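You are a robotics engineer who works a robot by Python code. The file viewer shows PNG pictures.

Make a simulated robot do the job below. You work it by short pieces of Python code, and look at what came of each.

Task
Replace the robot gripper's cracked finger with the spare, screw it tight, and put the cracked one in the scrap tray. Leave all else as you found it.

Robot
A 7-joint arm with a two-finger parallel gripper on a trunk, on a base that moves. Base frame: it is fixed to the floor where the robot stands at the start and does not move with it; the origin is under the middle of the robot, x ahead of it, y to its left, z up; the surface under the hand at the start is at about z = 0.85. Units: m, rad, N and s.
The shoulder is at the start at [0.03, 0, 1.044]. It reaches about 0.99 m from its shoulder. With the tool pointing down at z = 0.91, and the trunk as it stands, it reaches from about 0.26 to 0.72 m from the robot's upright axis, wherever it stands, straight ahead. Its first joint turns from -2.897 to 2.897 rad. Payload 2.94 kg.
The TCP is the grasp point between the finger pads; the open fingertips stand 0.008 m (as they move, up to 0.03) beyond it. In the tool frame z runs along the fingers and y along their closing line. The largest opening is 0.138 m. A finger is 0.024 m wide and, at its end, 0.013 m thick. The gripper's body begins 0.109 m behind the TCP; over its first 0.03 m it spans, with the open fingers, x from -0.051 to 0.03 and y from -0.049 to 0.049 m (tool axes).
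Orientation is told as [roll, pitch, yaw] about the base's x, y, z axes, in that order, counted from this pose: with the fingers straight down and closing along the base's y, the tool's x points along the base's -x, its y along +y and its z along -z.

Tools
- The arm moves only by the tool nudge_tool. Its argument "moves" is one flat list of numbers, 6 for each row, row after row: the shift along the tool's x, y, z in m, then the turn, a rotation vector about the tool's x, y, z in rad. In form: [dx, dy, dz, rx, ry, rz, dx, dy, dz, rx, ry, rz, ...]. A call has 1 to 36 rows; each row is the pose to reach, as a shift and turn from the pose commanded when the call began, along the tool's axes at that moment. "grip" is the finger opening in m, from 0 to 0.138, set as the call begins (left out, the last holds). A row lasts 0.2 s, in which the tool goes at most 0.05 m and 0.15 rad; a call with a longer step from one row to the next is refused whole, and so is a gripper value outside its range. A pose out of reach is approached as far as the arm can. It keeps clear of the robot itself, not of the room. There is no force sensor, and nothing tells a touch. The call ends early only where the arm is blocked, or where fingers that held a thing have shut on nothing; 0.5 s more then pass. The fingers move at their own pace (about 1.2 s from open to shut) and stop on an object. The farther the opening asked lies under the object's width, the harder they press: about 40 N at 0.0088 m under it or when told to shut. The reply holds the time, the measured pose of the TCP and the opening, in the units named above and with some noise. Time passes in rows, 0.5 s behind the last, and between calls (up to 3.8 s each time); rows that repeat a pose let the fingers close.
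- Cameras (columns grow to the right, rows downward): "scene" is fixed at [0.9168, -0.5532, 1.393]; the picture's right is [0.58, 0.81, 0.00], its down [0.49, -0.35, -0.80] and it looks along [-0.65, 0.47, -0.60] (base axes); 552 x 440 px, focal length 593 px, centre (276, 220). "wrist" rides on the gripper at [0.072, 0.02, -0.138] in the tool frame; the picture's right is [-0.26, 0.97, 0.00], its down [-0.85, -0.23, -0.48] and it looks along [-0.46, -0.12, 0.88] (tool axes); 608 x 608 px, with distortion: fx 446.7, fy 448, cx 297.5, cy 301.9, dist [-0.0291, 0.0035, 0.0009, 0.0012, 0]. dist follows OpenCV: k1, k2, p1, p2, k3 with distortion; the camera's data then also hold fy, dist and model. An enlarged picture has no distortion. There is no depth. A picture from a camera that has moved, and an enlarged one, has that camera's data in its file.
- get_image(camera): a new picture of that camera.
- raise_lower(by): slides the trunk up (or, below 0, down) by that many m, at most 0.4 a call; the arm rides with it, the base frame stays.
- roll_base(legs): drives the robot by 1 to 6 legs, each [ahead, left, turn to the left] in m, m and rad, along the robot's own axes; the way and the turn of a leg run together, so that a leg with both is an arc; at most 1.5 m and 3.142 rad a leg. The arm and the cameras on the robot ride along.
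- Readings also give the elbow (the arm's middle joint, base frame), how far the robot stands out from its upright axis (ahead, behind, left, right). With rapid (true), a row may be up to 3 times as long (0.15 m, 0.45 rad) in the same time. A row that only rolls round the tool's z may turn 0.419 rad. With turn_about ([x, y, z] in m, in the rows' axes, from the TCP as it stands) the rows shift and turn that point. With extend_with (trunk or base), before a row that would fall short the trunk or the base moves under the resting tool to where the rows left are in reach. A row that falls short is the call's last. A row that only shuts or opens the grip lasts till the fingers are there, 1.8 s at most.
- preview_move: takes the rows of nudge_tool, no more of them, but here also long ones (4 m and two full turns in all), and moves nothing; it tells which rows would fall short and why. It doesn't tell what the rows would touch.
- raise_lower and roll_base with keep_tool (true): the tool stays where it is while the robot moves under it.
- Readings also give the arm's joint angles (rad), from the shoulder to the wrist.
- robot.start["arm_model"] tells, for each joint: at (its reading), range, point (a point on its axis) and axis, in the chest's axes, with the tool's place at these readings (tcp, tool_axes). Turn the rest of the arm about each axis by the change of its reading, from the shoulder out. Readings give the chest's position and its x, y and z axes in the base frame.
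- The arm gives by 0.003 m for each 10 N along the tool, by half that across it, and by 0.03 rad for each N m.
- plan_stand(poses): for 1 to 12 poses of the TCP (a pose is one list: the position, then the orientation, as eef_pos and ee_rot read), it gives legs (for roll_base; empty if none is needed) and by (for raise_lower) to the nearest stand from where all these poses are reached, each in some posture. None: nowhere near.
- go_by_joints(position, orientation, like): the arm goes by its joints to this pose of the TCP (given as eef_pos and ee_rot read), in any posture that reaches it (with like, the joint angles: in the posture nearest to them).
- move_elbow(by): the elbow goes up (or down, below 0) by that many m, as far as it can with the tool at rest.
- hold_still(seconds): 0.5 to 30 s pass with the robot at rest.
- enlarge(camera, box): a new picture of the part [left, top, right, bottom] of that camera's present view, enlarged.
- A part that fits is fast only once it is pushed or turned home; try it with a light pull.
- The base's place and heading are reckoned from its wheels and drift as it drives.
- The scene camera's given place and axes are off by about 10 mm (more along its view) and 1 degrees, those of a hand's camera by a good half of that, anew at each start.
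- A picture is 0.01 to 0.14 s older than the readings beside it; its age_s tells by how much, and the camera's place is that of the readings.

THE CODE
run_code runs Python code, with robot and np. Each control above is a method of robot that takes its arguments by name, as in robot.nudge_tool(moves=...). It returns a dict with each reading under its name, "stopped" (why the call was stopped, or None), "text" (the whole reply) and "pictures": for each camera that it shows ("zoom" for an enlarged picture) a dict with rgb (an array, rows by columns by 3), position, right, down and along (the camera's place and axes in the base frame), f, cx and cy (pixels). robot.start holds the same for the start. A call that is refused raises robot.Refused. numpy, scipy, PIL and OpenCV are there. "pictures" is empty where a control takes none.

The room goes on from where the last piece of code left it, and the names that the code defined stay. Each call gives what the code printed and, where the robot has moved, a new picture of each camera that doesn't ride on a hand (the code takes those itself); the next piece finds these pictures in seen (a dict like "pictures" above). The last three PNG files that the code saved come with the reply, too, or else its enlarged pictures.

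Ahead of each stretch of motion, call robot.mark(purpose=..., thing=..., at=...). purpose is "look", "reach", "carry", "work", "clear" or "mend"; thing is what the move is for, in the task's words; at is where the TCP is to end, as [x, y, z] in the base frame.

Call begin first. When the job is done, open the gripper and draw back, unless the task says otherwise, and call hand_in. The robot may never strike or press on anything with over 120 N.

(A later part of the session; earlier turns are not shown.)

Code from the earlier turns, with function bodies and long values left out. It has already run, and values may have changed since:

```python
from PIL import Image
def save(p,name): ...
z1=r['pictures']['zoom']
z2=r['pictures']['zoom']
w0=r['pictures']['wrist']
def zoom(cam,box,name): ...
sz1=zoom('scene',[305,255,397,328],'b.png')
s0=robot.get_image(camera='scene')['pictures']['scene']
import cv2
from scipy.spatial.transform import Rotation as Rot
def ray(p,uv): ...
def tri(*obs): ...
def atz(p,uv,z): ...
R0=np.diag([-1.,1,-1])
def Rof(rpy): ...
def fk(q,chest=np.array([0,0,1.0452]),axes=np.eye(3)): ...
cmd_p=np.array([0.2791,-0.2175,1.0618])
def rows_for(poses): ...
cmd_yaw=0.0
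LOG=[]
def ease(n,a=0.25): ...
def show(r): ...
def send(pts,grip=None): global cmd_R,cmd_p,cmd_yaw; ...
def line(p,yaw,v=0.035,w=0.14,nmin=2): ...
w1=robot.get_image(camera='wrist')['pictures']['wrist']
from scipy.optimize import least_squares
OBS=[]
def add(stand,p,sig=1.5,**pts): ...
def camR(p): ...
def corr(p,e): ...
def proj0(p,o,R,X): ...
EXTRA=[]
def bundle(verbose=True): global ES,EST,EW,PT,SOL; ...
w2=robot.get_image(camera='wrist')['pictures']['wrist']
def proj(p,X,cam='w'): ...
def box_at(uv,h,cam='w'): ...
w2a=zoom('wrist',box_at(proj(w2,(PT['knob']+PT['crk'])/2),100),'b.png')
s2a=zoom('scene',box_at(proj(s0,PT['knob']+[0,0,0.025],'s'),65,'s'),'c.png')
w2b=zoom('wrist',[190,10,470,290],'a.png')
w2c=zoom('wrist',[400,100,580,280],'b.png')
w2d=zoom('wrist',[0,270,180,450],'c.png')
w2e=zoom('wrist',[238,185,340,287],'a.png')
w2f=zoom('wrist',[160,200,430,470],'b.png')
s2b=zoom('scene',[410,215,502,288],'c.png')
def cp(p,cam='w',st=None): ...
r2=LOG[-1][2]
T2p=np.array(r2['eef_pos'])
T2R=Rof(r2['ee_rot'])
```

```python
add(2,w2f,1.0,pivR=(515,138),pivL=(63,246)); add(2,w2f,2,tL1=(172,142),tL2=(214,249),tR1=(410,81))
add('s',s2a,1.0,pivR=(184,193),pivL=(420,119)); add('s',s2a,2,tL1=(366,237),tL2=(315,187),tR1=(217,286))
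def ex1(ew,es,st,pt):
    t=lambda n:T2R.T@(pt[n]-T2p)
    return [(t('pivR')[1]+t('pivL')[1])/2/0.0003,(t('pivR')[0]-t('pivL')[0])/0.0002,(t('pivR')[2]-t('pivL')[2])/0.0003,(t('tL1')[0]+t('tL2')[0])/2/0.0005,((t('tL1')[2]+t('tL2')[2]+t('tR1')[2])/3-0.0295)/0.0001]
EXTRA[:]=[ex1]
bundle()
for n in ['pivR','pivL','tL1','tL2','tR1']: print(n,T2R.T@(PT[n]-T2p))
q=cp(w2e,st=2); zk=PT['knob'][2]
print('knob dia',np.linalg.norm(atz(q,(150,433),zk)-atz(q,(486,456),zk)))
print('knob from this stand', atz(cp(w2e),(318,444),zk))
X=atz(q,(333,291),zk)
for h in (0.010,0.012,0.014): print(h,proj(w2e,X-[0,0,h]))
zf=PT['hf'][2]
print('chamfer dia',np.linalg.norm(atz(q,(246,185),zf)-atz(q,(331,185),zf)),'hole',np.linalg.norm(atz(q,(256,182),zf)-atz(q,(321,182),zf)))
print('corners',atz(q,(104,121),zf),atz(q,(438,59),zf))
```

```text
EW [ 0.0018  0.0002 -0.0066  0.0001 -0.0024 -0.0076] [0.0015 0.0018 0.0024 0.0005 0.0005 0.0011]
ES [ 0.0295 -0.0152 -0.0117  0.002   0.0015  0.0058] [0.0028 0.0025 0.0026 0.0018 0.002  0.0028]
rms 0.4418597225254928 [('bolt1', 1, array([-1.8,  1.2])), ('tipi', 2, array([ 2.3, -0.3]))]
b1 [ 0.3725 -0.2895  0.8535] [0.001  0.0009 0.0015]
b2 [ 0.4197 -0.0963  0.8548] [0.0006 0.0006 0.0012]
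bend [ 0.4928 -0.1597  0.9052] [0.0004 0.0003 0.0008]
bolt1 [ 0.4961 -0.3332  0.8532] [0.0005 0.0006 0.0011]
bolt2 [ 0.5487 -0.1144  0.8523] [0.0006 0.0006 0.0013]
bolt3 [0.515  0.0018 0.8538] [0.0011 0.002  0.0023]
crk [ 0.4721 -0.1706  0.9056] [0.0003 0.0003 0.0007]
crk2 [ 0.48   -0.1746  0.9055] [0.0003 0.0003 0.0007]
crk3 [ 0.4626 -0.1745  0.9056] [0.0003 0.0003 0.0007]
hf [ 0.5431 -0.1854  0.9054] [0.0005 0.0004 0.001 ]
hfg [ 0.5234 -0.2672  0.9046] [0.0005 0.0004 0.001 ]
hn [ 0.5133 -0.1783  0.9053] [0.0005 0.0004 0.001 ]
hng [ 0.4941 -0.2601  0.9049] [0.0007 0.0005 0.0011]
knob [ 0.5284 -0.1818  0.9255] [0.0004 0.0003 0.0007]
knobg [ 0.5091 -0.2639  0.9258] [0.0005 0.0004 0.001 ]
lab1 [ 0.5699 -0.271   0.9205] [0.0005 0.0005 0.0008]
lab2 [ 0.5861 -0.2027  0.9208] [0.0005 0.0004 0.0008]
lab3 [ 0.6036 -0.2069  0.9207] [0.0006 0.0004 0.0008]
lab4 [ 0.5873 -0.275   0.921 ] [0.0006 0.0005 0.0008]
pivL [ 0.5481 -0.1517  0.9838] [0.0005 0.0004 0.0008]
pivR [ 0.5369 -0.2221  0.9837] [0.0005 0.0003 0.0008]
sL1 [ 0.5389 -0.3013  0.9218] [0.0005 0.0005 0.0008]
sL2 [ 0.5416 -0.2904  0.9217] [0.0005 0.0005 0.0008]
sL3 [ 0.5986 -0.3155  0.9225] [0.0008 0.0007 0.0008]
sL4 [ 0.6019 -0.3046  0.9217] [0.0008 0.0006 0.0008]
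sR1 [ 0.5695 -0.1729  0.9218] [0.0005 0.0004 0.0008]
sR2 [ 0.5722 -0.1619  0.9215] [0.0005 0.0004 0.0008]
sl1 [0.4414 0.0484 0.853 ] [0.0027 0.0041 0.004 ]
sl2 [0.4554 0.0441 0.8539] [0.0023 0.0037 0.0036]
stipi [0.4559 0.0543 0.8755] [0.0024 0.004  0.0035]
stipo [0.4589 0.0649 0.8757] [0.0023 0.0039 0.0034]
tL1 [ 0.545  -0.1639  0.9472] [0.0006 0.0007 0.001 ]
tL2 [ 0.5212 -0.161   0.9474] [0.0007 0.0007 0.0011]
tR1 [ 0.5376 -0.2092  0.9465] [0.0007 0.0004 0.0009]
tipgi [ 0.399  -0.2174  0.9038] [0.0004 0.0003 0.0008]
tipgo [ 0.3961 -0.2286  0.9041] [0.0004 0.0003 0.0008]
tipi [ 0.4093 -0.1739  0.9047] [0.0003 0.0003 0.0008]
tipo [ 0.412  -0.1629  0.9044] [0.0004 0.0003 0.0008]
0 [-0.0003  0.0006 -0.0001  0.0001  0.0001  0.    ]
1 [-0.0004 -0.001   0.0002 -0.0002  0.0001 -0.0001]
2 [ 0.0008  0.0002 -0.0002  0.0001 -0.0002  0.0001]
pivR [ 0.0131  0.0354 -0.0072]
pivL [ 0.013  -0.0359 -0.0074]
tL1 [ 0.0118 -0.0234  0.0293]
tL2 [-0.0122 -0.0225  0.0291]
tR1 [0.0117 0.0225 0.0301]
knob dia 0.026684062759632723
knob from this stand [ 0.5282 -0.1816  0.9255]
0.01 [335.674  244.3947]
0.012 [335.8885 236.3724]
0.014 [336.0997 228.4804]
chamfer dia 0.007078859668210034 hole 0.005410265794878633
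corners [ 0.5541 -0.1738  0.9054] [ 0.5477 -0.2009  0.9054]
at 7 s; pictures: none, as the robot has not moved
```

```python
K=np.array([0.5283,-0.1818])
robot.mark(purpose='reach',thing='thumb screw of the cracked finger',at=[0.5283,-0.1818,0.9425])
r=send(line([0.5280,-0.1817,0.9428],-3.55,v=0.012),grip=0.036)
print(r['text'])
def wpic(): return robot.get_image(camera='wrist')['pictures']['wrist']
w3a=zoom('wrist',[210,195,390,375],'a.png')
s3a=zoom('scene',box_at(proj(s0,PT['knob'],'s'),50,'s'),'b.png')
print(proj(w3a,PT['knob']),proj(w3a,PT['hf']))
```

```text
t 8.3 stopped None pos [0.5284, -0.1824, 0.9424] rot [-0.001, -0.004, 2.733] gap 0.0355 q [-0.25, 0.67, -0.901, 1.536, 0.55, 1.206, 2.805] | cmd [ 0.528  -0.1817  0.9428] -3.55
clock: 8.3
eef_pos: [0.5284, -0.1824, 0.9424]
ee_rot: [-0.001, -0.004, 2.733]
finger_gap: 0.0355
joint angles: [-0.25, 0.67, -0.901, 1.536, 0.55, 1.206, 2.805]
elbow: [0.2678, 0.0338, 1.314]
joints allow a turn about the tool's z of: [0.524, -6.283]
trunk travel left (down, up): [-0.265, 0.189]
robot x, y, heading: [0.0017, 0.0029, -0.003]
stands out: [0.611, 0.283, 0.283, 0.283]
chest position: [0.0002, 0.0003, 1.0451]
chest axes: [[1.0, 0.0, -0.0001], [0.0, 1.0, 0.0], [0.0001, 0.0, 1.0]]
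[305.9654 324.6705] [256.8017 156.3681]
at 8 s; pictures: scene, a.png, b.png
```

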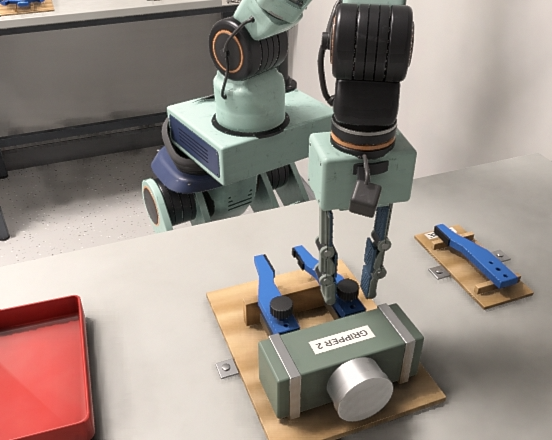

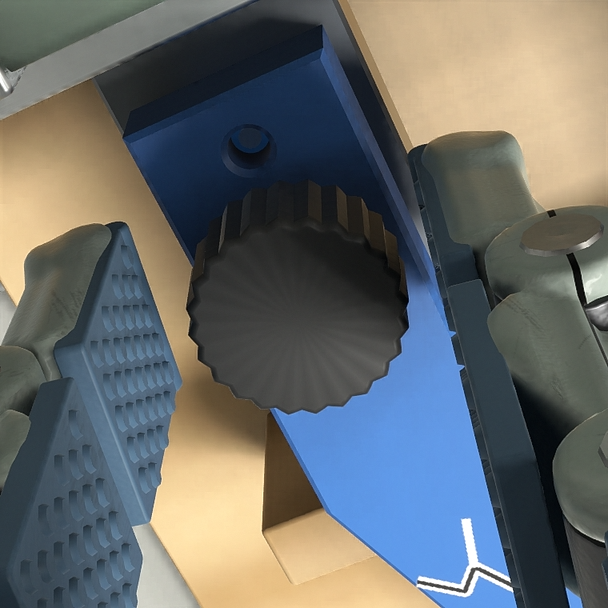

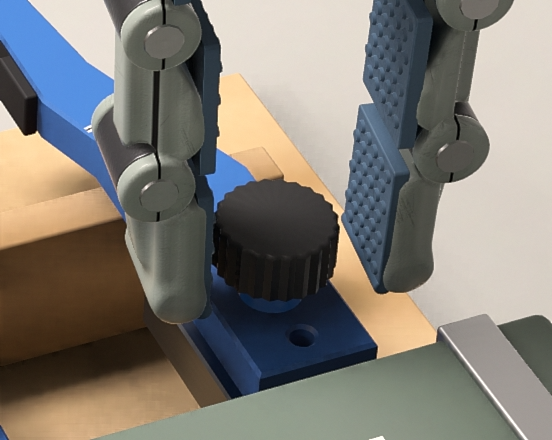

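```python
ST={0:(w0,robot.start),1:(w1,LOG[0][2]),2:(w2,LOG[1][2]),3:(w3a,LOG[2][2])}
os_,Rs_=[],[]
for k,(p,r_) in ST.items():
    Tp=np.array(r_['eef_pos']);TR=Rof(r_['ee_rot'])
    o=TR.T@(p['position']-Tp);R=TR.T@camR(p); os_.append(o);Rs_.append(R)
    fp,fR=fk(r_['joint angles'])
    print(k,o,Rot.from_matrix(R).as_rotvec(),'fk',fp-Tp,Rot.from_matrix(fR@TR.T).as_rotvec(), '| via fk',fR.T@(p['position']-fp),Rot.from_matrix(fR.T@camR(p)).as_rotvec())
CO=np.mean(os_,0);CR=Rot.from_matrix(Rs_).mean().as_matrix()
def toolpose(p):
    TR=camR(p)@CR.T; return np.array(p['position'])-TR@CO,TR
for k,(p,r_) in ST.items():
    a,b=toolpose(p); print(k,a,Rot.from_matrix(b@R0).as_euler('xyz'))
Tp,TR=toolpose(w3a)
for n,uv in [('knob',(298,319)),('hf',(249,151)),('crk',(474,567)),('crk2',(467,519))]:
    X=atz(cp(w3a),uv,PT[n][2]); print(n,X,X-PT[n],TR.T@(X-Tp))
for t in [(0.012,-0.018,0.03),(-0.012,-0.018,0.03),(0.012,0.018,0.03)]: print(proj(w3a,Tp+TR@np.array(t)),proj(s3a,Tp+TR@np.array(t),'s'))
for t in [(0.013,-0.0316,-0.007),(0.013,0.0316,-0.007)]: print(proj(w3a,Tp+TR@np.array(t)),proj(s3a,Tp+TR@np.array(t),'s'))
```

```text
0 [ 0.0726  0.0205 -0.1375] [-0.3449 -0.4567  1.7954] fk [-0.0005  0.0006 -0.0002] [-0.0006  0.0018 -0.0016] | via fk [ 0.0724  0.0197 -0.1376] [-0.3472 -0.4571  1.7938]
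1 [ 0.0716  0.0212 -0.1383] [-0.3504 -0.4544  1.7917] fk [ 0.0011 -0.0008  0.0018] [-0.0009 -0.0029  0.0014] | via fk [ 0.0724  0.0209 -0.1366] [-0.3467 -0.4555  1.7926]
2 [ 0.0713  0.0196 -0.1382] [-0.3482 -0.4551  1.7931] fk [-0.0007 -0.0007  0.0014] [-0.0007  0.0002  0.0004] | via fk [ 0.0719  0.019  -0.1368] [-0.3475 -0.4558  1.7933]
3 [ 0.0735  0.0183 -0.1386] [-0.346  -0.4548  1.793 ] fk [0.0008 0.0007 0.0017] [-0.0005 -0.0032 -0.0011] | via fk [ 0.0734  0.0191 -0.1367] [-0.3496 -0.456   1.7919]
0 [ 0.2787 -0.2175  1.0611] [-0.0007  0.0009 -0.0005]
1 [ 0.4412 -0.1941  1.0376] [ 0.0007  0.0014 -1.198 ]
2 [ 0.5286 -0.1848  0.9766] [0.0015 0.0005 2.9833]
3 [ 0.5303 -0.1814  0.9428] [-0.0015 -0.0028  2.7333]
knob [ 0.5296 -0.1815  0.9255] [0.0012 0.0003 0.    ] [-0.0006  0.0004  0.0172]
hf [ 0.5443 -0.1851  0.9054] [0.0012 0.0003 0.    ] [ 0.0143 -0.0021  0.0373]
crk [ 0.4733 -0.1702  0.9056] [0.0012 0.0004 0.    ] [-0.0566  0.0124  0.0374]
crk2 [ 0.4809 -0.1743  0.9055] [0.0009 0.0003 0.    ] [-0.0481  0.0132  0.0374]
[130.0242 219.562 ] [377.7906 295.2929]
[185.7214 381.7627] [343.5002 221.6395]
[411.1912 149.9616] [214.8179 317.5908]
[-33.0306 381.1018] [457.7794 157.7046]
[567.1269 238.9647] [162.4559 196.2401]
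at 8 s; pictures: none, as the robot has not moved
```

```python
robot.mark(purpose='work',thing='thumb screw of the cracked finger',at=[0.5283,-0.1818,0.9435])
r=send([[0.5278,-0.1817,0.9428,-3.55]],grip=0.016)
BOXK=[210,195,390,375]; BOXS=box_at(proj(s0,PT['knob'],'s'),50,'s')
w4a=zoom('wrist',BOXK,'a.png'); ST[4]=(w4a,r)
s4a=robot.enlarge(camera='scene',box=BOXS)['pictures']['zoom']
try:
    r=send(line([0.5278,-0.1817,0.9440],2.1,w=0.38))
except robot.Refused as e:
    print('refused',e)
    r=send(line(cmd_p,2.1,w=0.38))
print(r['text'])
w5a=zoom('wrist',BOXK,'b.png'); ST[5]=(w5a,r)
s5a=zoom('scene',BOXS,'c.png')
```

```text
t 9.0 stopped None pos [0.5279, -0.1825, 0.9418] rot [-0.001, -0.004, 2.731] gap 0.0257 q [-0.248, 0.672, -0.899, 1.536, 0.55, 1.206, 2.805] | cmd [ 0.5278 -0.1817  0.9428] -3.55
t 13.1 stopped None pos [0.5284, -0.1822, 0.9432] rot [-0.001, 0.0, 2.103] gap 0.0257 q [0.569, 0.517, 0.304, 1.541, -0.164, 1.108, -2.332] | cmd [ 0.5278 -0.1817  0.944 ] 2.1
clock: 13.1
eef_pos: [0.5284, -0.1822, 0.9432]
ee_rot: [-0.001, 0.0, 2.103]
finger_gap: 0.0257
joint angles: [0.569, 0.517, 0.304, 1.541, -0.164, 1.108, -2.332]
elbow: [0.2106, -0.1022, 1.341]
joints allow a turn about the tool's z of: [6.109, -1.222]
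trunk travel left (down, up): [-0.265, 0.189]
robot x, y, heading: [0.0017, 0.0029, -0.003]
stands out: [0.584, 0.283, 0.283, 0.283]
chest position: [0.0004, 0.0001, 1.045]
chest axes: [[1.0, 0.0001, -0.0003], [-0.0001, 1.0, 0.0003], [0.0003, -0.0003, 1.0]]
at 13 s; pictures: scene, a.png, b.png, c.png
```

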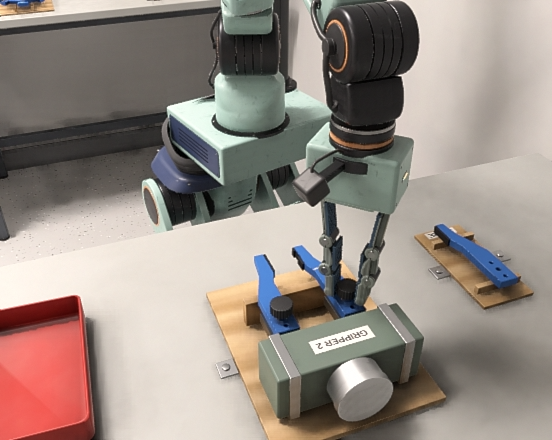

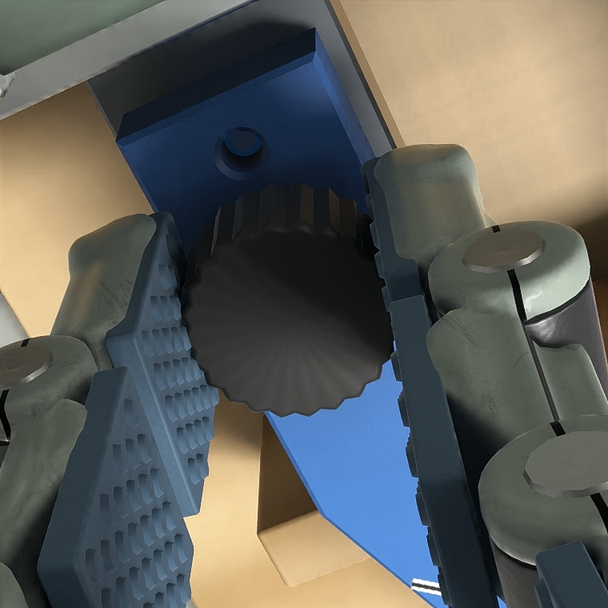

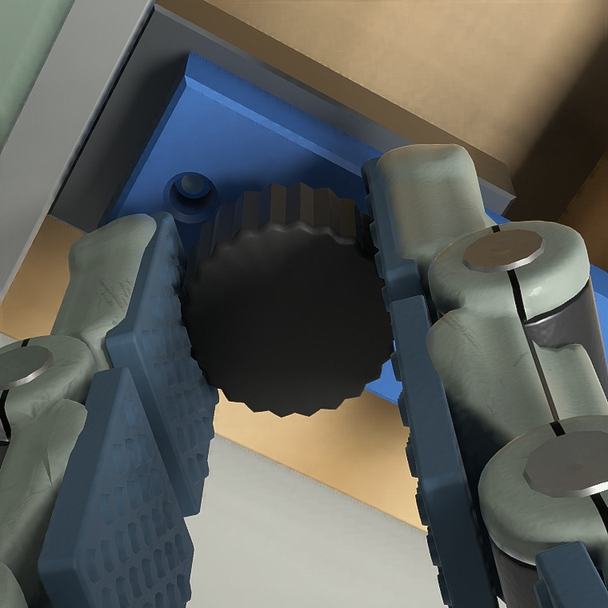

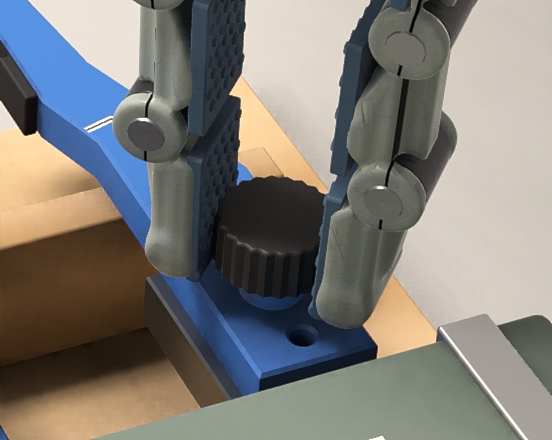

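```python
def crop(p,box,s=4): 
    return cv2.resize(p['rgb'][box[1]:box[3],box[0]:box[2]],None,fx=s,fy=s,interpolation=cv2.INTER_CUBIC)
def gam(a,g=0.6): return (255*(a/255.)**g).astype(np.uint8)
Image.fromarray(gam(np.hstack([crop(p,[205,165,355,355],3) for p in (s3a,s4a,s5a)]))).save('a.png')
def topedge(p,c0=255,c1=305,r0=140,r1=215):
    g=p['rgb'][r0:r1,c0:c1].astype(float).max(2); out=[]
    for c in g.T:
        i=np.argmax(c<105); out.append(r0+i-1+(c[i-1]-105)/(c[i-1]-c[i]+1e-9))
    return np.mean(out)
pxmm=(proj(s3a,PT['knob'],'s')-proj(s3a,PT['knob']+[0,0,0.001],'s'))
print(pxmm,[topedge(p) for p in (s3a,s4a,s5a)])
w5=wpic(); save(w5,'b.png')
```

```text
[-0.3294  3.5432] [np.float64(180.69353318889773), np.float64(180.66340705079426), np.float64(177.78313786794595)]
at 13 s; pictures: a.png, b.png
```

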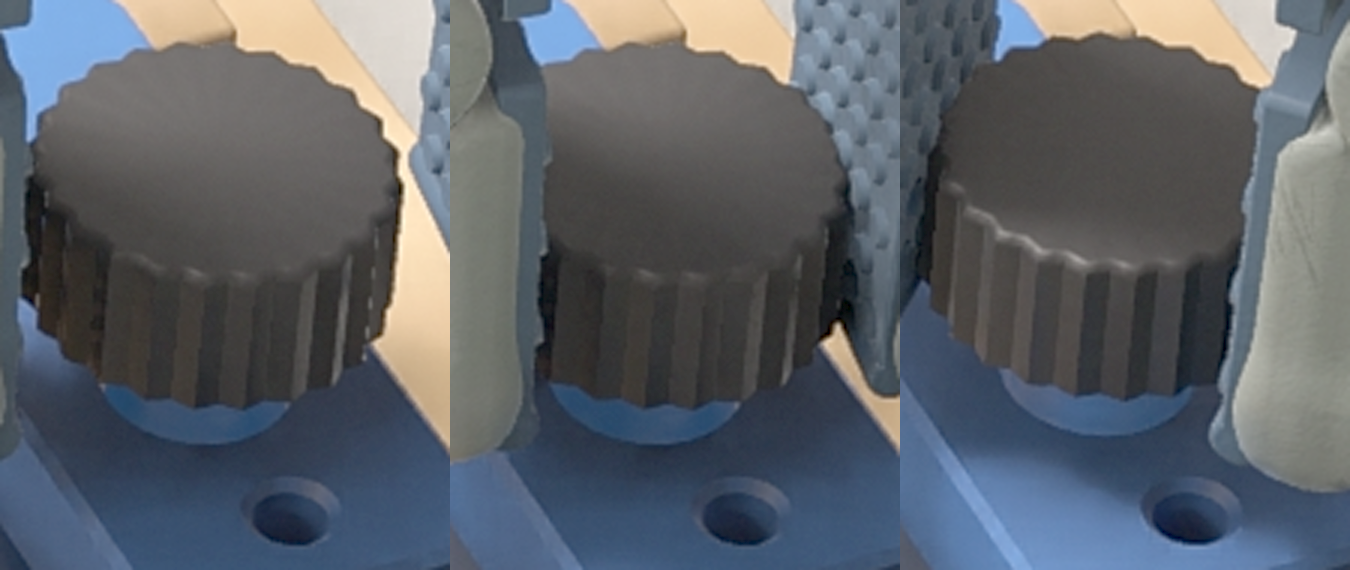

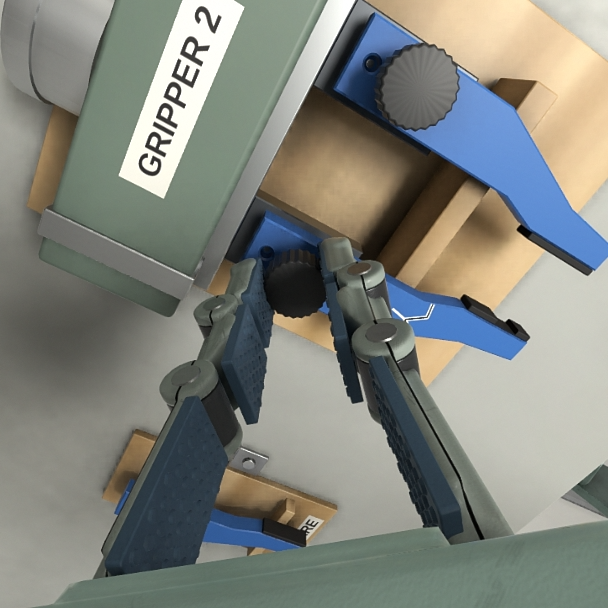

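```python
def zq(cam,box): return robot.enlarge(camera=cam,box=box)['pictures']['zoom']
w5b=zq('wrist',[30,60,270,300]); w5c=zq('wrist',[320,0,500,180]); w5d=zq('wrist',[380,220,560,400]); w5e=zq('wrist',[200,420,360,580])
KX,KY=0.5278,-0.1817
robot.mark(purpose='work',thing='thumb screw of the cracked finger',at=[0.5283,-0.1818,0.946])
r=send(line([KX,KY,0.9440],2.89,w=0.38))
def rewind(z,yaw):
    pts=line([KX,KY,z],yaw,w=0.41)
    return send([np.r_[cmd_p,cmd_yaw]]*2+pts,grip=0.036)
r=rewind(0.9440,-3.39)
s6=zq('scene',BOXS); w6a=zoom('wrist',BOXK,'a.png'); ST[6]=(w6a,r)
print('rise',(180.68-topedge(s6))/3.543)
if not r['stopped']:
    r=send([np.r_[cmd_p,cmd_yaw]],grip=0.018)
    r=send(line([KX,KY,0.9465],2.89,w=0.38))
    s7=zoom('scene',BOXS,'c.png'); w7a=zoom('wrist',BOXK,'b.png'); ST[7]=(w7a,r)
    print('rise',(180.68-topedge(s7))/3.543)
```

```text
t 14.2 stopped None pos [0.5286, -0.1819, 0.9434] rot [-0.001, -0.001, 2.897] gap 0.0257 q [0.724, 0.552, 0.531, 1.539, -0.297, 1.129, -3.03] | cmd [ 0.5278 -0.1817  0.944 ] 2.89
t 19.1 stopped None pos [0.5286, -0.1826, 0.9447] rot [-0.001, 0.007, 2.889] gap 0.0359 q [-0.18, 0.613, -0.773, 1.548, 0.457, 1.164, 2.709] | cmd [ 0.5278 -0.1817  0.944 ] -3.39
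rise 0.8969616839871823
t 20.2 stopped None pos [0.5285, -0.1831, 0.9445] rot [-0.001, 0.007, 2.889] gap 0.0257 q [-0.178, 0.613, -0.773, 1.546, 0.457, 1.164, 2.709] | cmd [ 0.5278 -0.1817  0.944 ] -3.39
t 24.8 stopped None pos [0.5282, -0.1813, 0.9446] rot [-0.001, 0.0, 2.895] gap 0.0257 q [0.728, 0.552, 0.536, 1.539, -0.3, 1.134, -3.025] | cmd [ 0.5278 -0.1817  0.9465] 2.89
rise 1.9062289489816684
at 25 s; pictures: scene, a.png, c.png, b.png
```

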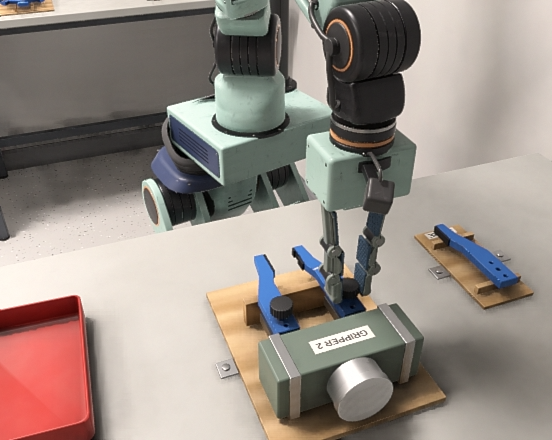

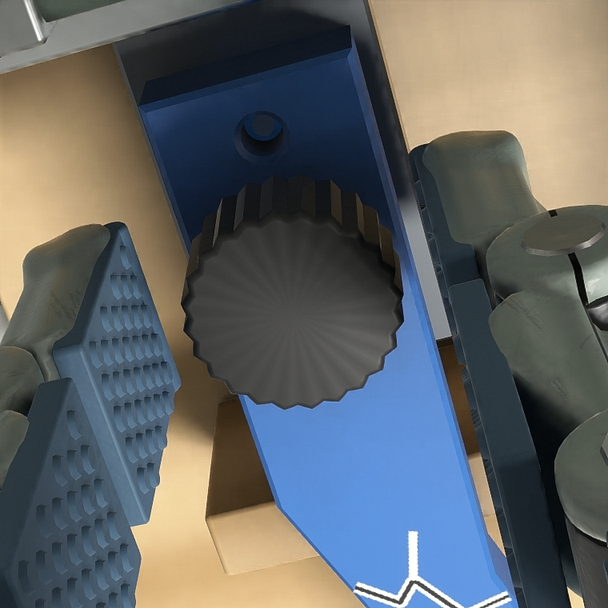

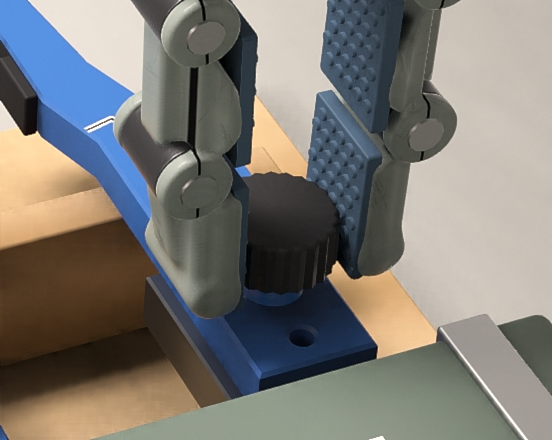

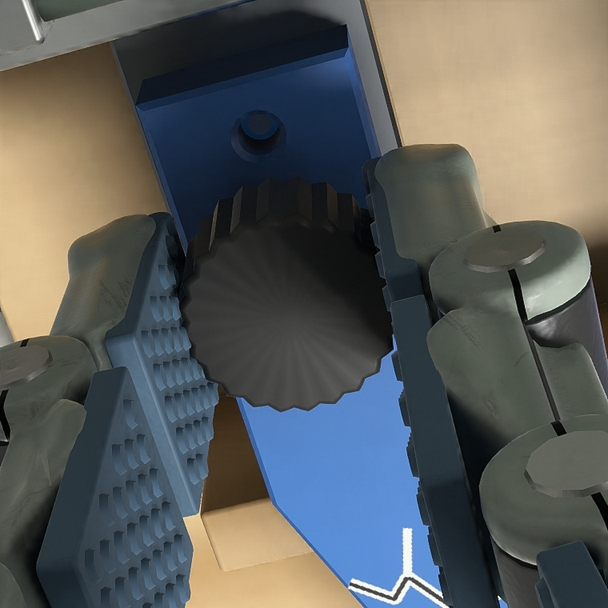

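```python
def unscrew(z):
    r=rewind(z,-3.55)
    if r['stopped']: return
    print('rise open',(180.68-topedge(zq('scene',BOXS)))/3.543)
    r=send([np.r_[cmd_p,cmd_yaw]],grip=0.018)
    r=send(line([KX,KY,z+0.004],2.73,w=0.40))
    s=zoom('scene',BOXS,'c.png'); w=zoom('wrist',BOXK,'b.png'); ST[max(ST)+1]=(w,r)
    print('rise',(180.68-topedge(s))/3.543); return s,w
robot.mark(purpose='work',thing='thumb screw of the cracked finger',at=[0.5283,-0.1818,0.947])
s8,w8a=unscrew(0.9443)
```

```text
t 29.9 stopped None pos [0.5268, -0.1819, 0.943] rot [0.002, 0.0, 2.73] gap 0.0359 q [-0.194, 0.628, -0.799, 1.539, 0.473, 1.178, 2.857] | cmd [ 0.5278 -0.1817  0.9443] -3.55
rise open 1.8933249301380084
t 30.9 stopped None pos [0.5268, -0.1818, 0.9429] rot [0.002, 0.0, 2.73] gap 0.0256 q [-0.194, 0.628, -0.799, 1.539, 0.473, 1.178, 2.859] | cmd [ 0.5278 -0.1817  0.9443] -3.55
t 35.3 stopped None pos [0.5287, -0.1816, 0.9451] rot [0.004, -0.001, 2.734] gap 0.0256 q [0.705, 0.543, 0.503, 1.543, -0.283, 1.127, -2.875] | cmd [ 0.5278 -0.1817  0.9483] 2.73
rise 2.9269165054263646
at 35 s; pictures: scene, c.png, b.png
```

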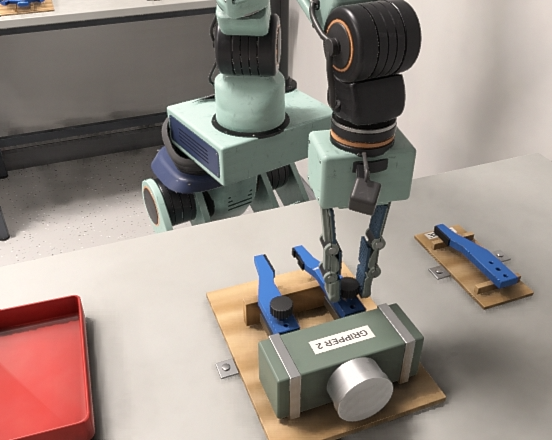

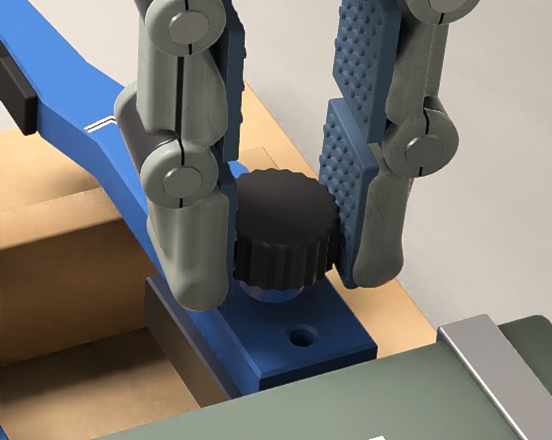

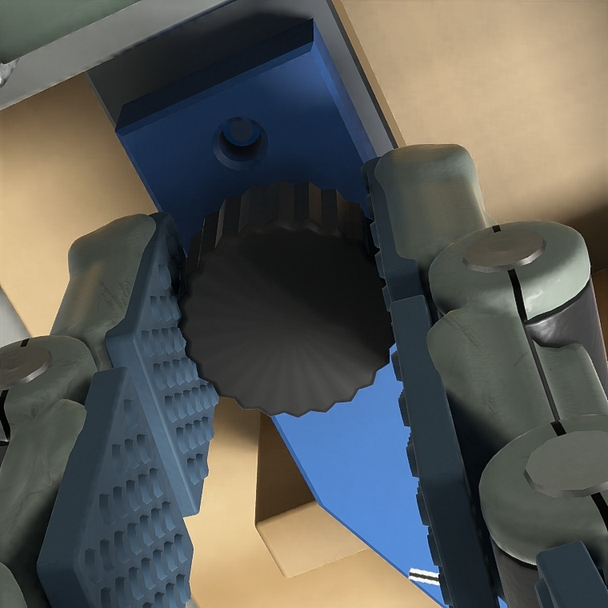

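```python
KX=0.5282
robot.mark(purpose='work',thing='thumb screw of the cracked finger',at=[0.5283,-0.1818,0.948])
s9,w9a=unscrew(0.9453)
```

```text
t 40.1 stopped None pos [0.529, -0.1815, 0.9455] rot [-0.002, 0.0, 2.731] gap 0.036 q [-0.19, 0.623, -0.794, 1.538, 0.468, 1.178, 2.861] | cmd [ 0.5282 -0.1817  0.9453] -3.55
rise open 2.897044273986445
t 41.5 stopped None pos [0.5288, -0.182, 0.9455] rot [-0.001, 0.0, 2.73] gap 0.0254 q [-0.192, 0.623, -0.794, 1.539, 0.466, 1.178, 2.862] | cmd [ 0.5282 -0.1817  0.9453] -3.55
t 45.9 stopped None pos [0.53, -0.1815, 0.9488] rot [0.002, 0.003, 2.729] gap 0.0254 q [0.709, 0.541, 0.508, 1.532, -0.281, 1.14, -2.873] | cmd [ 0.5282 -0.1817  0.9493] 2.73
rise 6.78799726871286
at 46 s; pictures: scene, c.png, b.png
```

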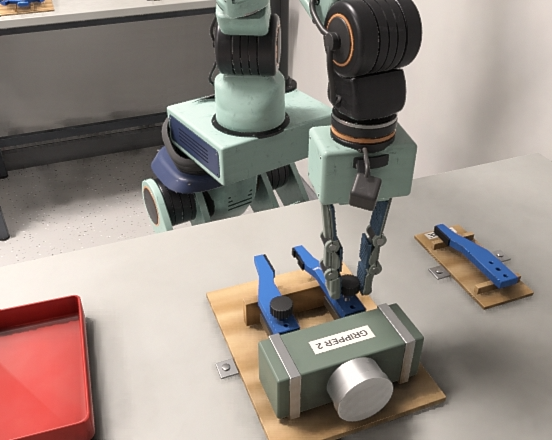

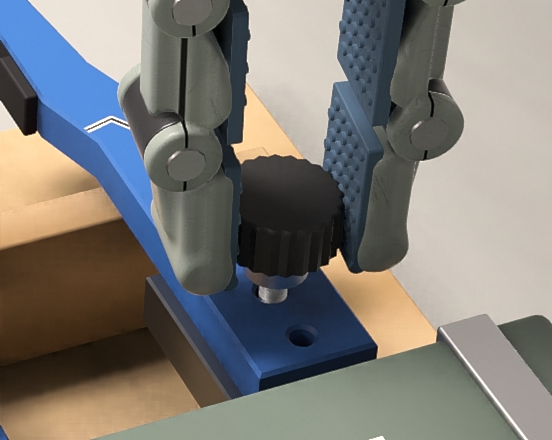

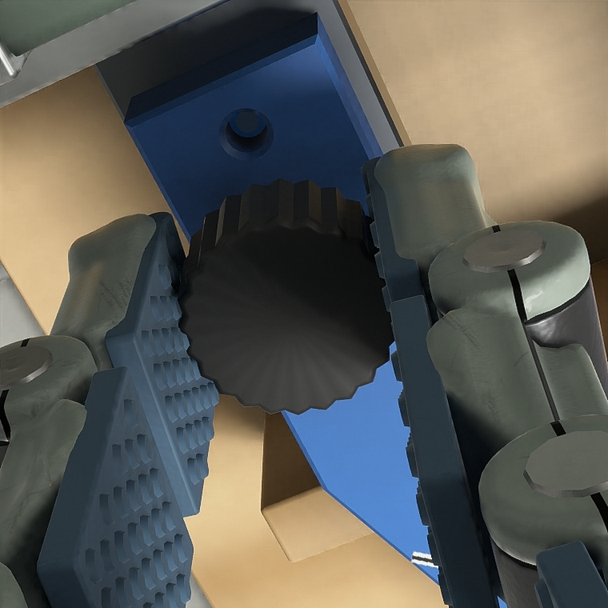

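```python
zs=0.8756
for n,uv in dict(h1=(335,229),h2=(361,253),h3=(388,278)).items(): print(n,atz(cp(z2,'s'),uv,zs))
for uv in [(278,313),(287,322),(437,266),(446,275)]: print('rail',atz(cp(z2,'s'),uv,zs-0.013))
robot.mark(purpose='carry',thing='thumb screw',at=[0.572,0.046,0.915])
r=send(line([0.5273,-0.1819,0.972],2.73,v=0.007))
s10=zoom('scene',box_at(proj(s0,PT['knob']+[0,0,0.005],'s'),46,'s'),'a.png'); w10a=zoom('wrist',BOXK,'b.png'); ST[10]=(w10a,r)
w10=wpic(); save(w10,'c.png')
w10b=zq('wrist',[190,10,470,290]); w10c=zq('wrist',[380,60,560,240]); w10d=zq('wrist',[0,180,280,460]); w10e=zq('wrist',[238,185,340,287]); w10f=zq('wrist',[260,270,420,430])
```

```text
h1 [0.5597 0.0507 0.8756]
h2 [0.5743 0.0472 0.8756]
h3 [0.5891 0.0438 0.8756]
rail [0.5709 0.0095 0.8626]
rail [0.576  0.0083 0.8626]
rail [0.5867 0.0797 0.8626]
rail [0.5919 0.0781 0.8626]
t 47.0 stopped None pos [0.5268, -0.1823, 0.9718] rot [0.0, 0.003, 2.729] gap 0.0254 q [0.714, 0.515, 0.517, 1.504, -0.267, 1.19, -2.883] | cmd [ 0.5273 -0.1819  0.972 ] 2.73
at 47 s; pictures: scene, a.png, b.png, c.png
```

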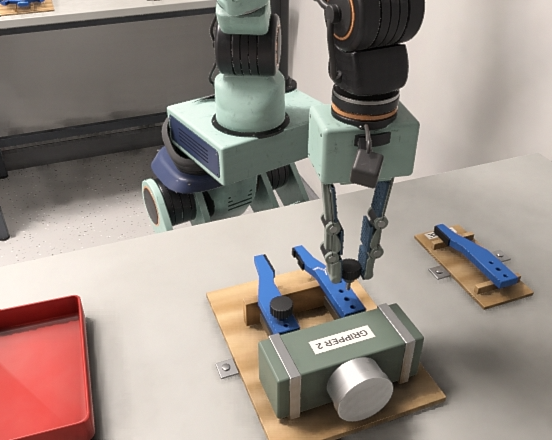

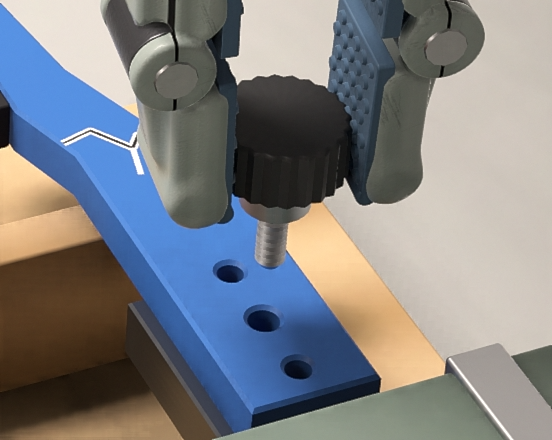

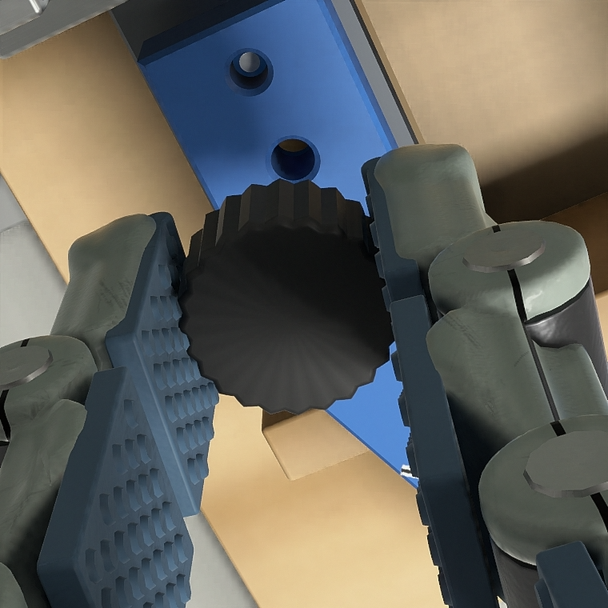

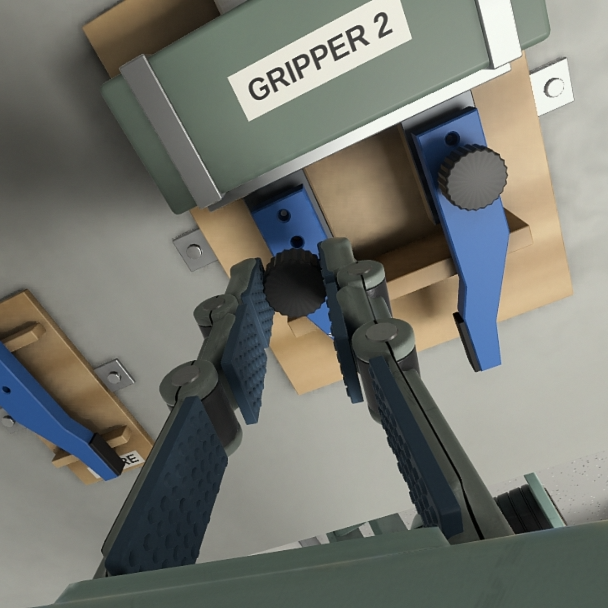

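```python
save(w10b,'a.png');save(w10d,'b.png');save(w5e,'c.png')
```

```text
at 47 s; pictures: a.png, b.png, c.png
```

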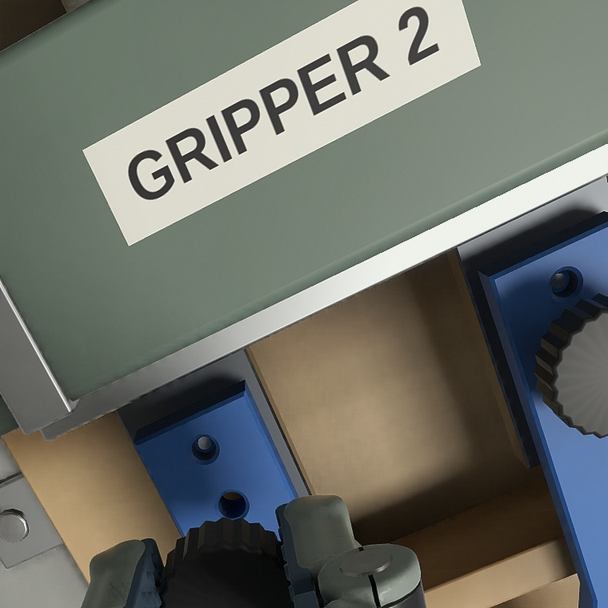

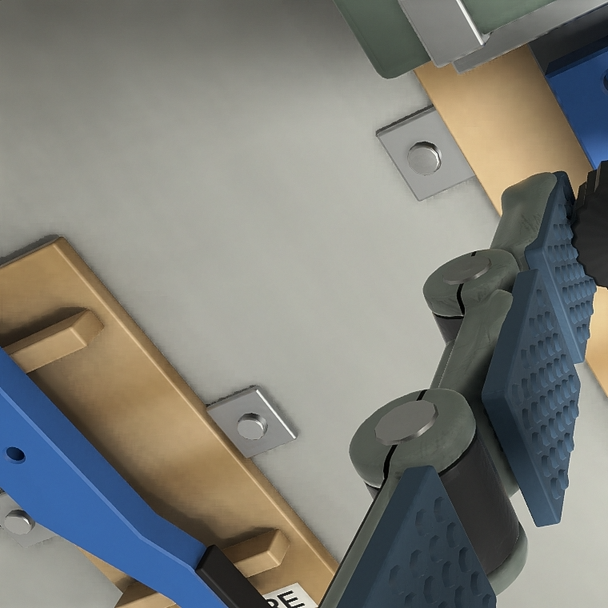

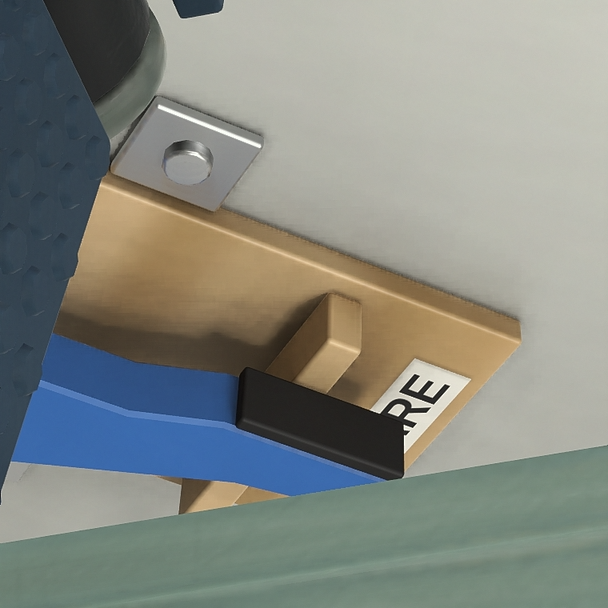

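```python
save(w5b,'a.png');save(w5c,'b.png');save(w5d,'c.png')
```

```text
at 47 s; pictures: a.png, b.png, c.png
```

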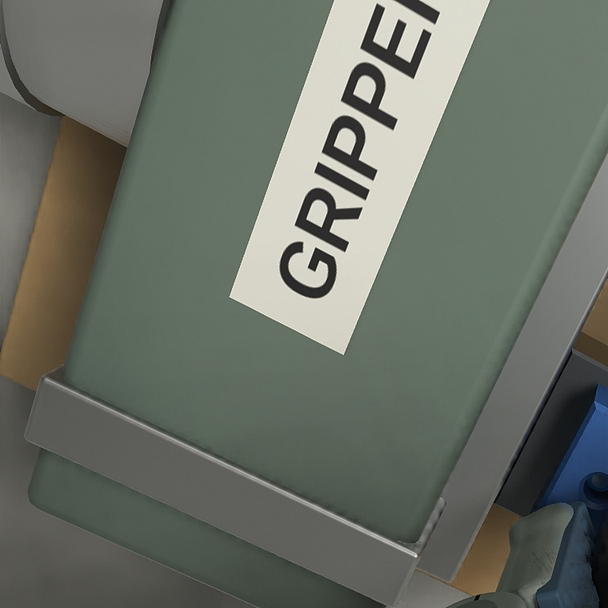

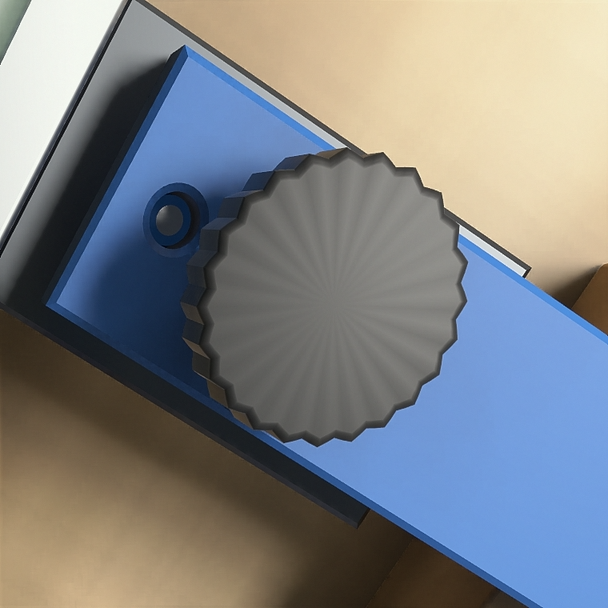

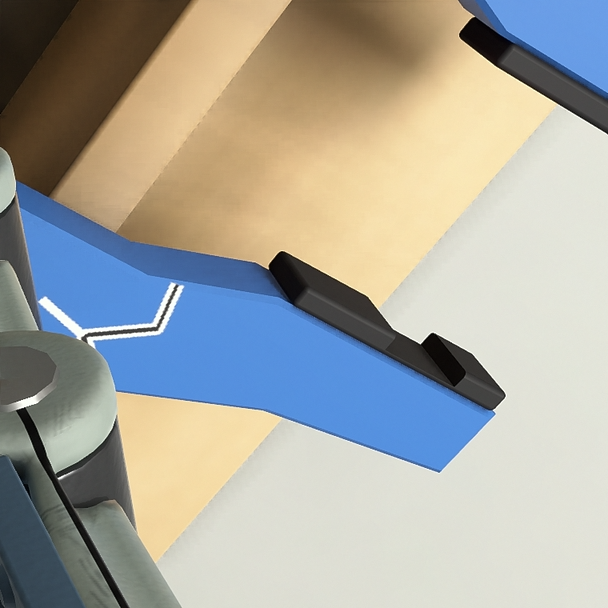

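```python
os_,Rs_=[],[]
for k,(p,r_) in ST.items():
    Tp=np.array(r_['eef_pos']);TR=Rof(r_['ee_rot']); os_.append(TR.T@(p['position']-Tp));Rs_.append(TR.T@camR(p))
CO=np.mean(os_,0);CR=Rot.from_matrix(Rs_).mean().as_matrix(); print(CO,np.std(os_,0),np.std([Rot.from_matrix(CR.T@R).as_rotvec() for R in Rs_],0),list(ST))
O2=[]
for n,p,uv,c,s,sig in OBS:
    if n in('pivR','pivL','tL1','tL2','tR1'): O2.append(('T_'+n,p,uv,c,2,sig))
    else: O2.append((n,p,uv,c,None if c=='s' else s,sig))
def addw(st,p,sig=1.5,**pts):
    for k,uv in pts.items(): O2.append((k,p,np.array(uv,float),'w',st,sig))
def adds(st,p,sig=1.5,**pts):
    for k,uv in pts.items(): O2.append((k,p,np.array(uv,float),'s',st,sig))
addw(3,w3a,knob=(298,319),hf=(249,151),crk=(474,567),crk2=(467,519))
addw(6,w6a,hf=(261,135),crk=(414,581),crk2=(413,532))
addw(5,w5a,hf=(191,197)); addw(5,w5b,lab3=(229,297),lab2=(344,355),sR1=(418,555)); addw(5,w5c,2,knobg=(333,299),hfg=(176,220))
addw(5,w5d,crk=(85,337),crk2=(41,299),crk3=(159,329),tipo=(440,470),tipi=(491,415))
addw(5,w5e,2,bolt3=(186,168),sl1=(470,378),sl2=(415,358))
addw(10,w10a,hf=(251,71),hc=(296,159),T_knob=(288,319)); addw(10,w10b,lab3=(82,150.5),lab2=(129,246),lab1=(481,65),sR1=(70,411),hfg=(567,282))
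addw(10,w10d,bolt2=(421,159),bolt3=(251,428),s_hn=(16,455),bolt4=(17,523))
addw(10,w10,1,b2=(300,394),b1=(572,293),bolt1=(556,88),stipo=(104,480),stipi=(118,476),knobg=(477,179))
addw(9,w9a,hf=(245.5,133),T_knob=(288,319))
adds(10,s10,hn=(230,271),hc=(262,318),hf=(297,367),T_tip=(270,258),T_knob=(282,116))
adds(None,z2,s_hn=(335,229),s_hc=(361,253),s_hf=(388,278),bolt4=(368,197))
adds(None,s2b,s_hn=(487,286),s_hc=(530,326))
PT2={k:v.copy() for k,v in PT.items()}
for n in ('pivR','pivL','tL1','tL2','tR1'): PT2['T_'+n]=T2R.T@(PT2.pop(n)-T2p)
PT2.update(T_knob=np.array([0,0,0.017]),T_tip=np.array([0,0,0.053]),hc=(PT['hn']+PT['hf'])/2,s_hn=np.array([0.5597,0.0507,0.8756]),s_hc=np.array([0.5743,0.0472,0.8756]),s_hf=np.array([0.5891,0.0438,0.8756]),bolt4=np.array([0.54,0.1,0.853]))
def ex2(pt,TP):
    t=lambda n:pt['T_'+n]
    o=[(t('pivR')[1]+t('pivL')[1])/2/0.0002,(t('pivR')[0]-t('pivL')[0])/0.0002,(t('pivR')[2]-t('pivL')[2])/0.0003,(t('tL1')[0]+t('tL2')[0])/2/0.0004,((t('tL1')[2]+t('tL2')[2]+t('tR1')[2])/3-0.0295)/0.0001]
    o+=list((t('tip')-t('knob'))[:2]/0.0005)
    o+=list((pt['hc']-(pt['hn']+pt['hf'])/2)/0.00005)+list((pt['s_hc']-(pt['s_hn']+pt['s_hf'])/2)/0.00005)
    o+=[(pt['s_hn'][2]-pt['s_hf'][2])/0.0001,(pt['hn'][2]-pt['hf'][2])/0.0001,(pt['hf'][2]-pt['hfg'][2])/0.0002,(pt['s_hn'][2]-pt['stipo'][2])/0.0004]
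    o+=[(pt['bolt1'][2]-pt[b][2])/0.0002 for b in('bolt2','bolt3','bolt4')]
    return o
EX=[ex2]; EW2=EW.copy(); ES2=ES.copy(); DS={}
from scipy.sparse import lil_matrix
def wcam(ew): return CO+CR@ew[3:], CR@Rot.from_rotvec(ew[:3]).as_matrix()
def prior(s):
    p,r_=ST[s]; a,A=toolpose(p); b=np.array(r_['eef_pos']);B=Rof(r_['ee_rot'])
    return 0.3*a+0.7*b, Rot.from_matrix([A,B]).mean().as_matrix()
def bundle2(pr=()):
    global EW2,ES2,TP,SD
    names=sorted({o[0] for o in O2}); stands=sorted({o[4] for o in O2 if o[4] is not None}); ns=len(stands)
    PR={s:prior(s) for s in stands}
    groups={}
    for o in O2: groups.setdefault((id(o[1]),o[4]),[]).append(o)
    G=[(g[0][1],g[0][3],g[0][4],np.array([names.index(o[0]) for o in g]),np.array([o[0].startswith('T_') for o in g]),np.array([o[2] for o in g]),np.array([o[5] for o in g])) for g in groups.values()]
    order=[o for g in groups.values() for o in g]
    def un(x): return x[:6],x[6:12],dict(zip(stands,x[12:12+6*ns].reshape(-1,6))),x[12+6*ns:].reshape(-1,3)
    def tps(st): return {s:(PR[s][0]+st[s][3:],Rot.from_rotvec(st[s][:3]).as_matrix()@PR[s][1]) for s in stands}
    def res(x):
        ew,es,st,XX=un(x); out=[]; tp=tps(st); co,cr=wcam(ew)
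        for p,c,s,idx,ist,uv,sig in G:
            X=XX[idx].copy()
            if ist.any(): X[ist]=tp[s][0]+X[ist]@tp[s][1].T
            o,R=corr(p,es) if c=='s' else (tp[s][0]+tp[s][1]@co,tp[s][1]@cr)
            out.append(((proj0(p,o,R,X)-uv)/sig[:,None]/0.6).ravel())
        out+=[ew/np.r_[[0.008]*3,[0.005]*3],es/np.r_[[0.02]*3,0.01,0.01,0.02]]
        for s in stands: out.append(st[s]/np.r_[[0.001]*3,[0.0004]*3])
        pt=dict(zip(names,XX))
        for f in EX: out.append(np.array(f(pt,tp)))
        return np.concatenate(out)
    x0=np.r_[EW2,ES2,np.ravel([DS.get(s,np.zeros(6)) for s in stands]),np.ravel([PT2[n] for n in names])]
    S=least_squares(res,x0,x_scale=0.001,loss='soft_l1',f_scale=2)
    EW2,ES2,st,XX=un(S.x); DS.update(st); PT2.update(dict(zip(names,XX))); TP=tps(st)
    sd=un(np.sqrt(np.diag(np.linalg.pinv(S.jac.T@S.jac)))); SD=dict(zip(names,sd[3]))
    rr=res(S.x)[:2*len(order)].reshape(-1,2)
    print('EW',EW2,sd[0]);print('ES',ES2,sd[1]);print('rms',np.sqrt((rr**2).mean()),[(o[0],o[3],o[4],r_.round(1)) for o,r_ in zip(order,rr) if np.abs(r_).max()>2.5])
    for n in pr: print(n,PT2[n],SD[n])
bundle2(['knob','hn','hc','hf','hng','hfg','s_hn','s_hc','s_hf','stipo','tipo','T_knob','T_tip','T_pivR','T_pivL','bolt1','bolt3'])
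for s in TP: print(s,DS[s],TP[s][0])
```

```text
[ 0.072   0.0195 -0.1378] [0.0007 0.0011 0.0007] [0.0011 0.0015 0.0014] [0, 1, 2, 3, 4, 5, 6, 7, 8, 9, 10]
EW [ 0.0028 -0.0009 -0.0043  0.001  -0.0019 -0.0076] [0.0011 0.0012 0.0019 0.0003 0.0004 0.0008]
ES [ 0.0303 -0.0135 -0.0092  0.0008  0.0018  0.0069] [0.0016 0.0019 0.0017 0.0014 0.0011 0.0023]
rms 0.7828012822403518 [('tipi', 'w', 0, array([ 2.8, -0.6])), ('bolt2', 'w', 0, array([1.2, 2.9])), ('b2', 's', None, array([-2.7, -0.9])), ('bolt1', 'w', 1, array([-2.7,  1.9])), ('tipi', 'w', 2, array([ 3.4, -0.7])), ('b2', 'w', 10, array([-2.9,  0.2])), ('stipo', 'w', 10, array([ 3.3, -0. ]))]
knob [ 0.5283 -0.1821  0.926 ] [0.0003 0.0002 0.0005]
hn [ 0.5133 -0.1787  0.9055] [0.0003 0.0002 0.0005]
hc [ 0.528  -0.1823  0.9055] [0.0003 0.0002 0.0005]
hf [ 0.5427 -0.1857  0.9055] [0.0003 0.0003 0.0005]
hng [ 0.4936 -0.2601  0.9055] [0.0004 0.0004 0.0007]
hfg [ 0.5232 -0.2673  0.9054] [0.0003 0.0003 0.0005]
s_hn [0.5611 0.0484 0.8771] [0.0007 0.0011 0.0009]
s_hc [0.5757 0.0449 0.8771] [0.0008 0.0011 0.0009]
s_hf [0.5903 0.0414 0.8771] [0.0008 0.0012 0.0009]
stipo [0.4602 0.0633 0.8771] [0.0008 0.0013 0.001 ]
tipo [ 0.4121 -0.1629  0.905 ] [0.0003 0.0003 0.0005]
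T_knob [ 0.0002 -0.0001  0.015 ] [0.0004 0.0002 0.0007]
T_tip [ 0.0001 -0.      0.0508] [0.0006 0.0003 0.0007]
T_pivR [ 0.0131  0.0356 -0.0073] [0.0004 0.0002 0.0005]
T_pivL [ 0.0132 -0.0356 -0.0074] [0.0004 0.0003 0.0005]
bolt1 [ 0.4956 -0.333   0.8537] [0.0004 0.0005 0.0007]
bolt3 [0.515  0.0018 0.8538] [0.0005 0.0008 0.0007]
0 [ 0.      0.0001 -0.0003 -0.0001  0.     -0.0004] [ 0.2789 -0.2175  1.0613]
1 [-0.0004 -0.0001 -0.0002  0.0004 -0.0002  0.0007] [ 0.4403 -0.194   1.0382]
2 [ 0.0003  0.0004  0.0003 -0.0001  0.0001 -0.0001] [ 0.5292 -0.1851  0.9765]
3 [ 0.      0.0001 -0.0002  0.0005  0.0003  0.0001] [ 0.5295 -0.1819  0.9427]
5 [-0.0006  0.      0.0008 -0.0001 -0.0008  0.0003] [ 0.5286 -0.183   0.9433]
6 [ 0.     -0.0003 -0.0003 -0.0002  0.0005 -0.0005] [ 0.5282 -0.1819  0.9439]
9 [-0.0001  0.0002 -0.     -0.0011 -0.0004  0.0001] [ 0.5288 -0.182   0.9487]
10 [ 0.0002 -0.0003 -0.      0.0005  0.0003 -0.0001] [ 0.5276 -0.1815  0.9718]
at 47 s; pictures: none, as the robot has not moved
```

```python
from scipy.interpolate import BSpline
def curve(ctrl,v=0.04,w=0.14,a=0.3):
    C=np.array([np.r_[cmd_p,cmd_yaw]]+[np.array(c,float) for c in ctrl]); k=min(2,len(C)-1)
    t=np.r_[[0]*k,np.linspace(0,1,len(C)-k+1),[1]*k]; Pp=BSpline(t,C,k)(np.linspace(0,1,800))
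    d=np.diff(Pp,axis=0); L=np.r_[0,np.cumsum(np.maximum(np.linalg.norm(d[:,:3],axis=1)/v,np.abs(d[:,3])/w))]
    n=2
    while np.diff(np.r_[0,ease(n,a)]).max()*L[-1]>1: n+=1
    s=ease(n,a)*L[-1]
    return [np.array([np.interp(x,L,Pp[:,j]) for j in range(4)]) for x in s]
robot.mark(purpose='carry',thing='thumb screw',at=[0.5757,0.0449,0.913])
r=send(curve([[0.535,-0.13,0.985,2.68],[0.5755,0.0449,0.985,2.45],[0.5755,0.0449,0.9425,2.45]]))
w11a=zoom('wrist',BOXK,'b.png'); ST[11]=(w11a,r)
def sp(p,X): return proj0(p,*corr(p,ES2),X)
BOXS2=box_at(sp(s0,PT2['s_hc']+[0,0,0.02]),46,'s')
s11=zoom('scene',BOXS2,'a.png')
w11=wpic(); save(w11,'c.png')
```

```text
t 49.2 stopped None pos [0.5742, 0.0448, 0.9395] rot [-0.002, -0.005, 2.453] gap 0.0254 q [0.26, 0.597, 0.501, 1.471, -0.297, 1.148, -2.162] | cmd [0.5755 0.0449 0.9425] 2.45
at 49 s; pictures: scene, b.png, a.png, c.png
```

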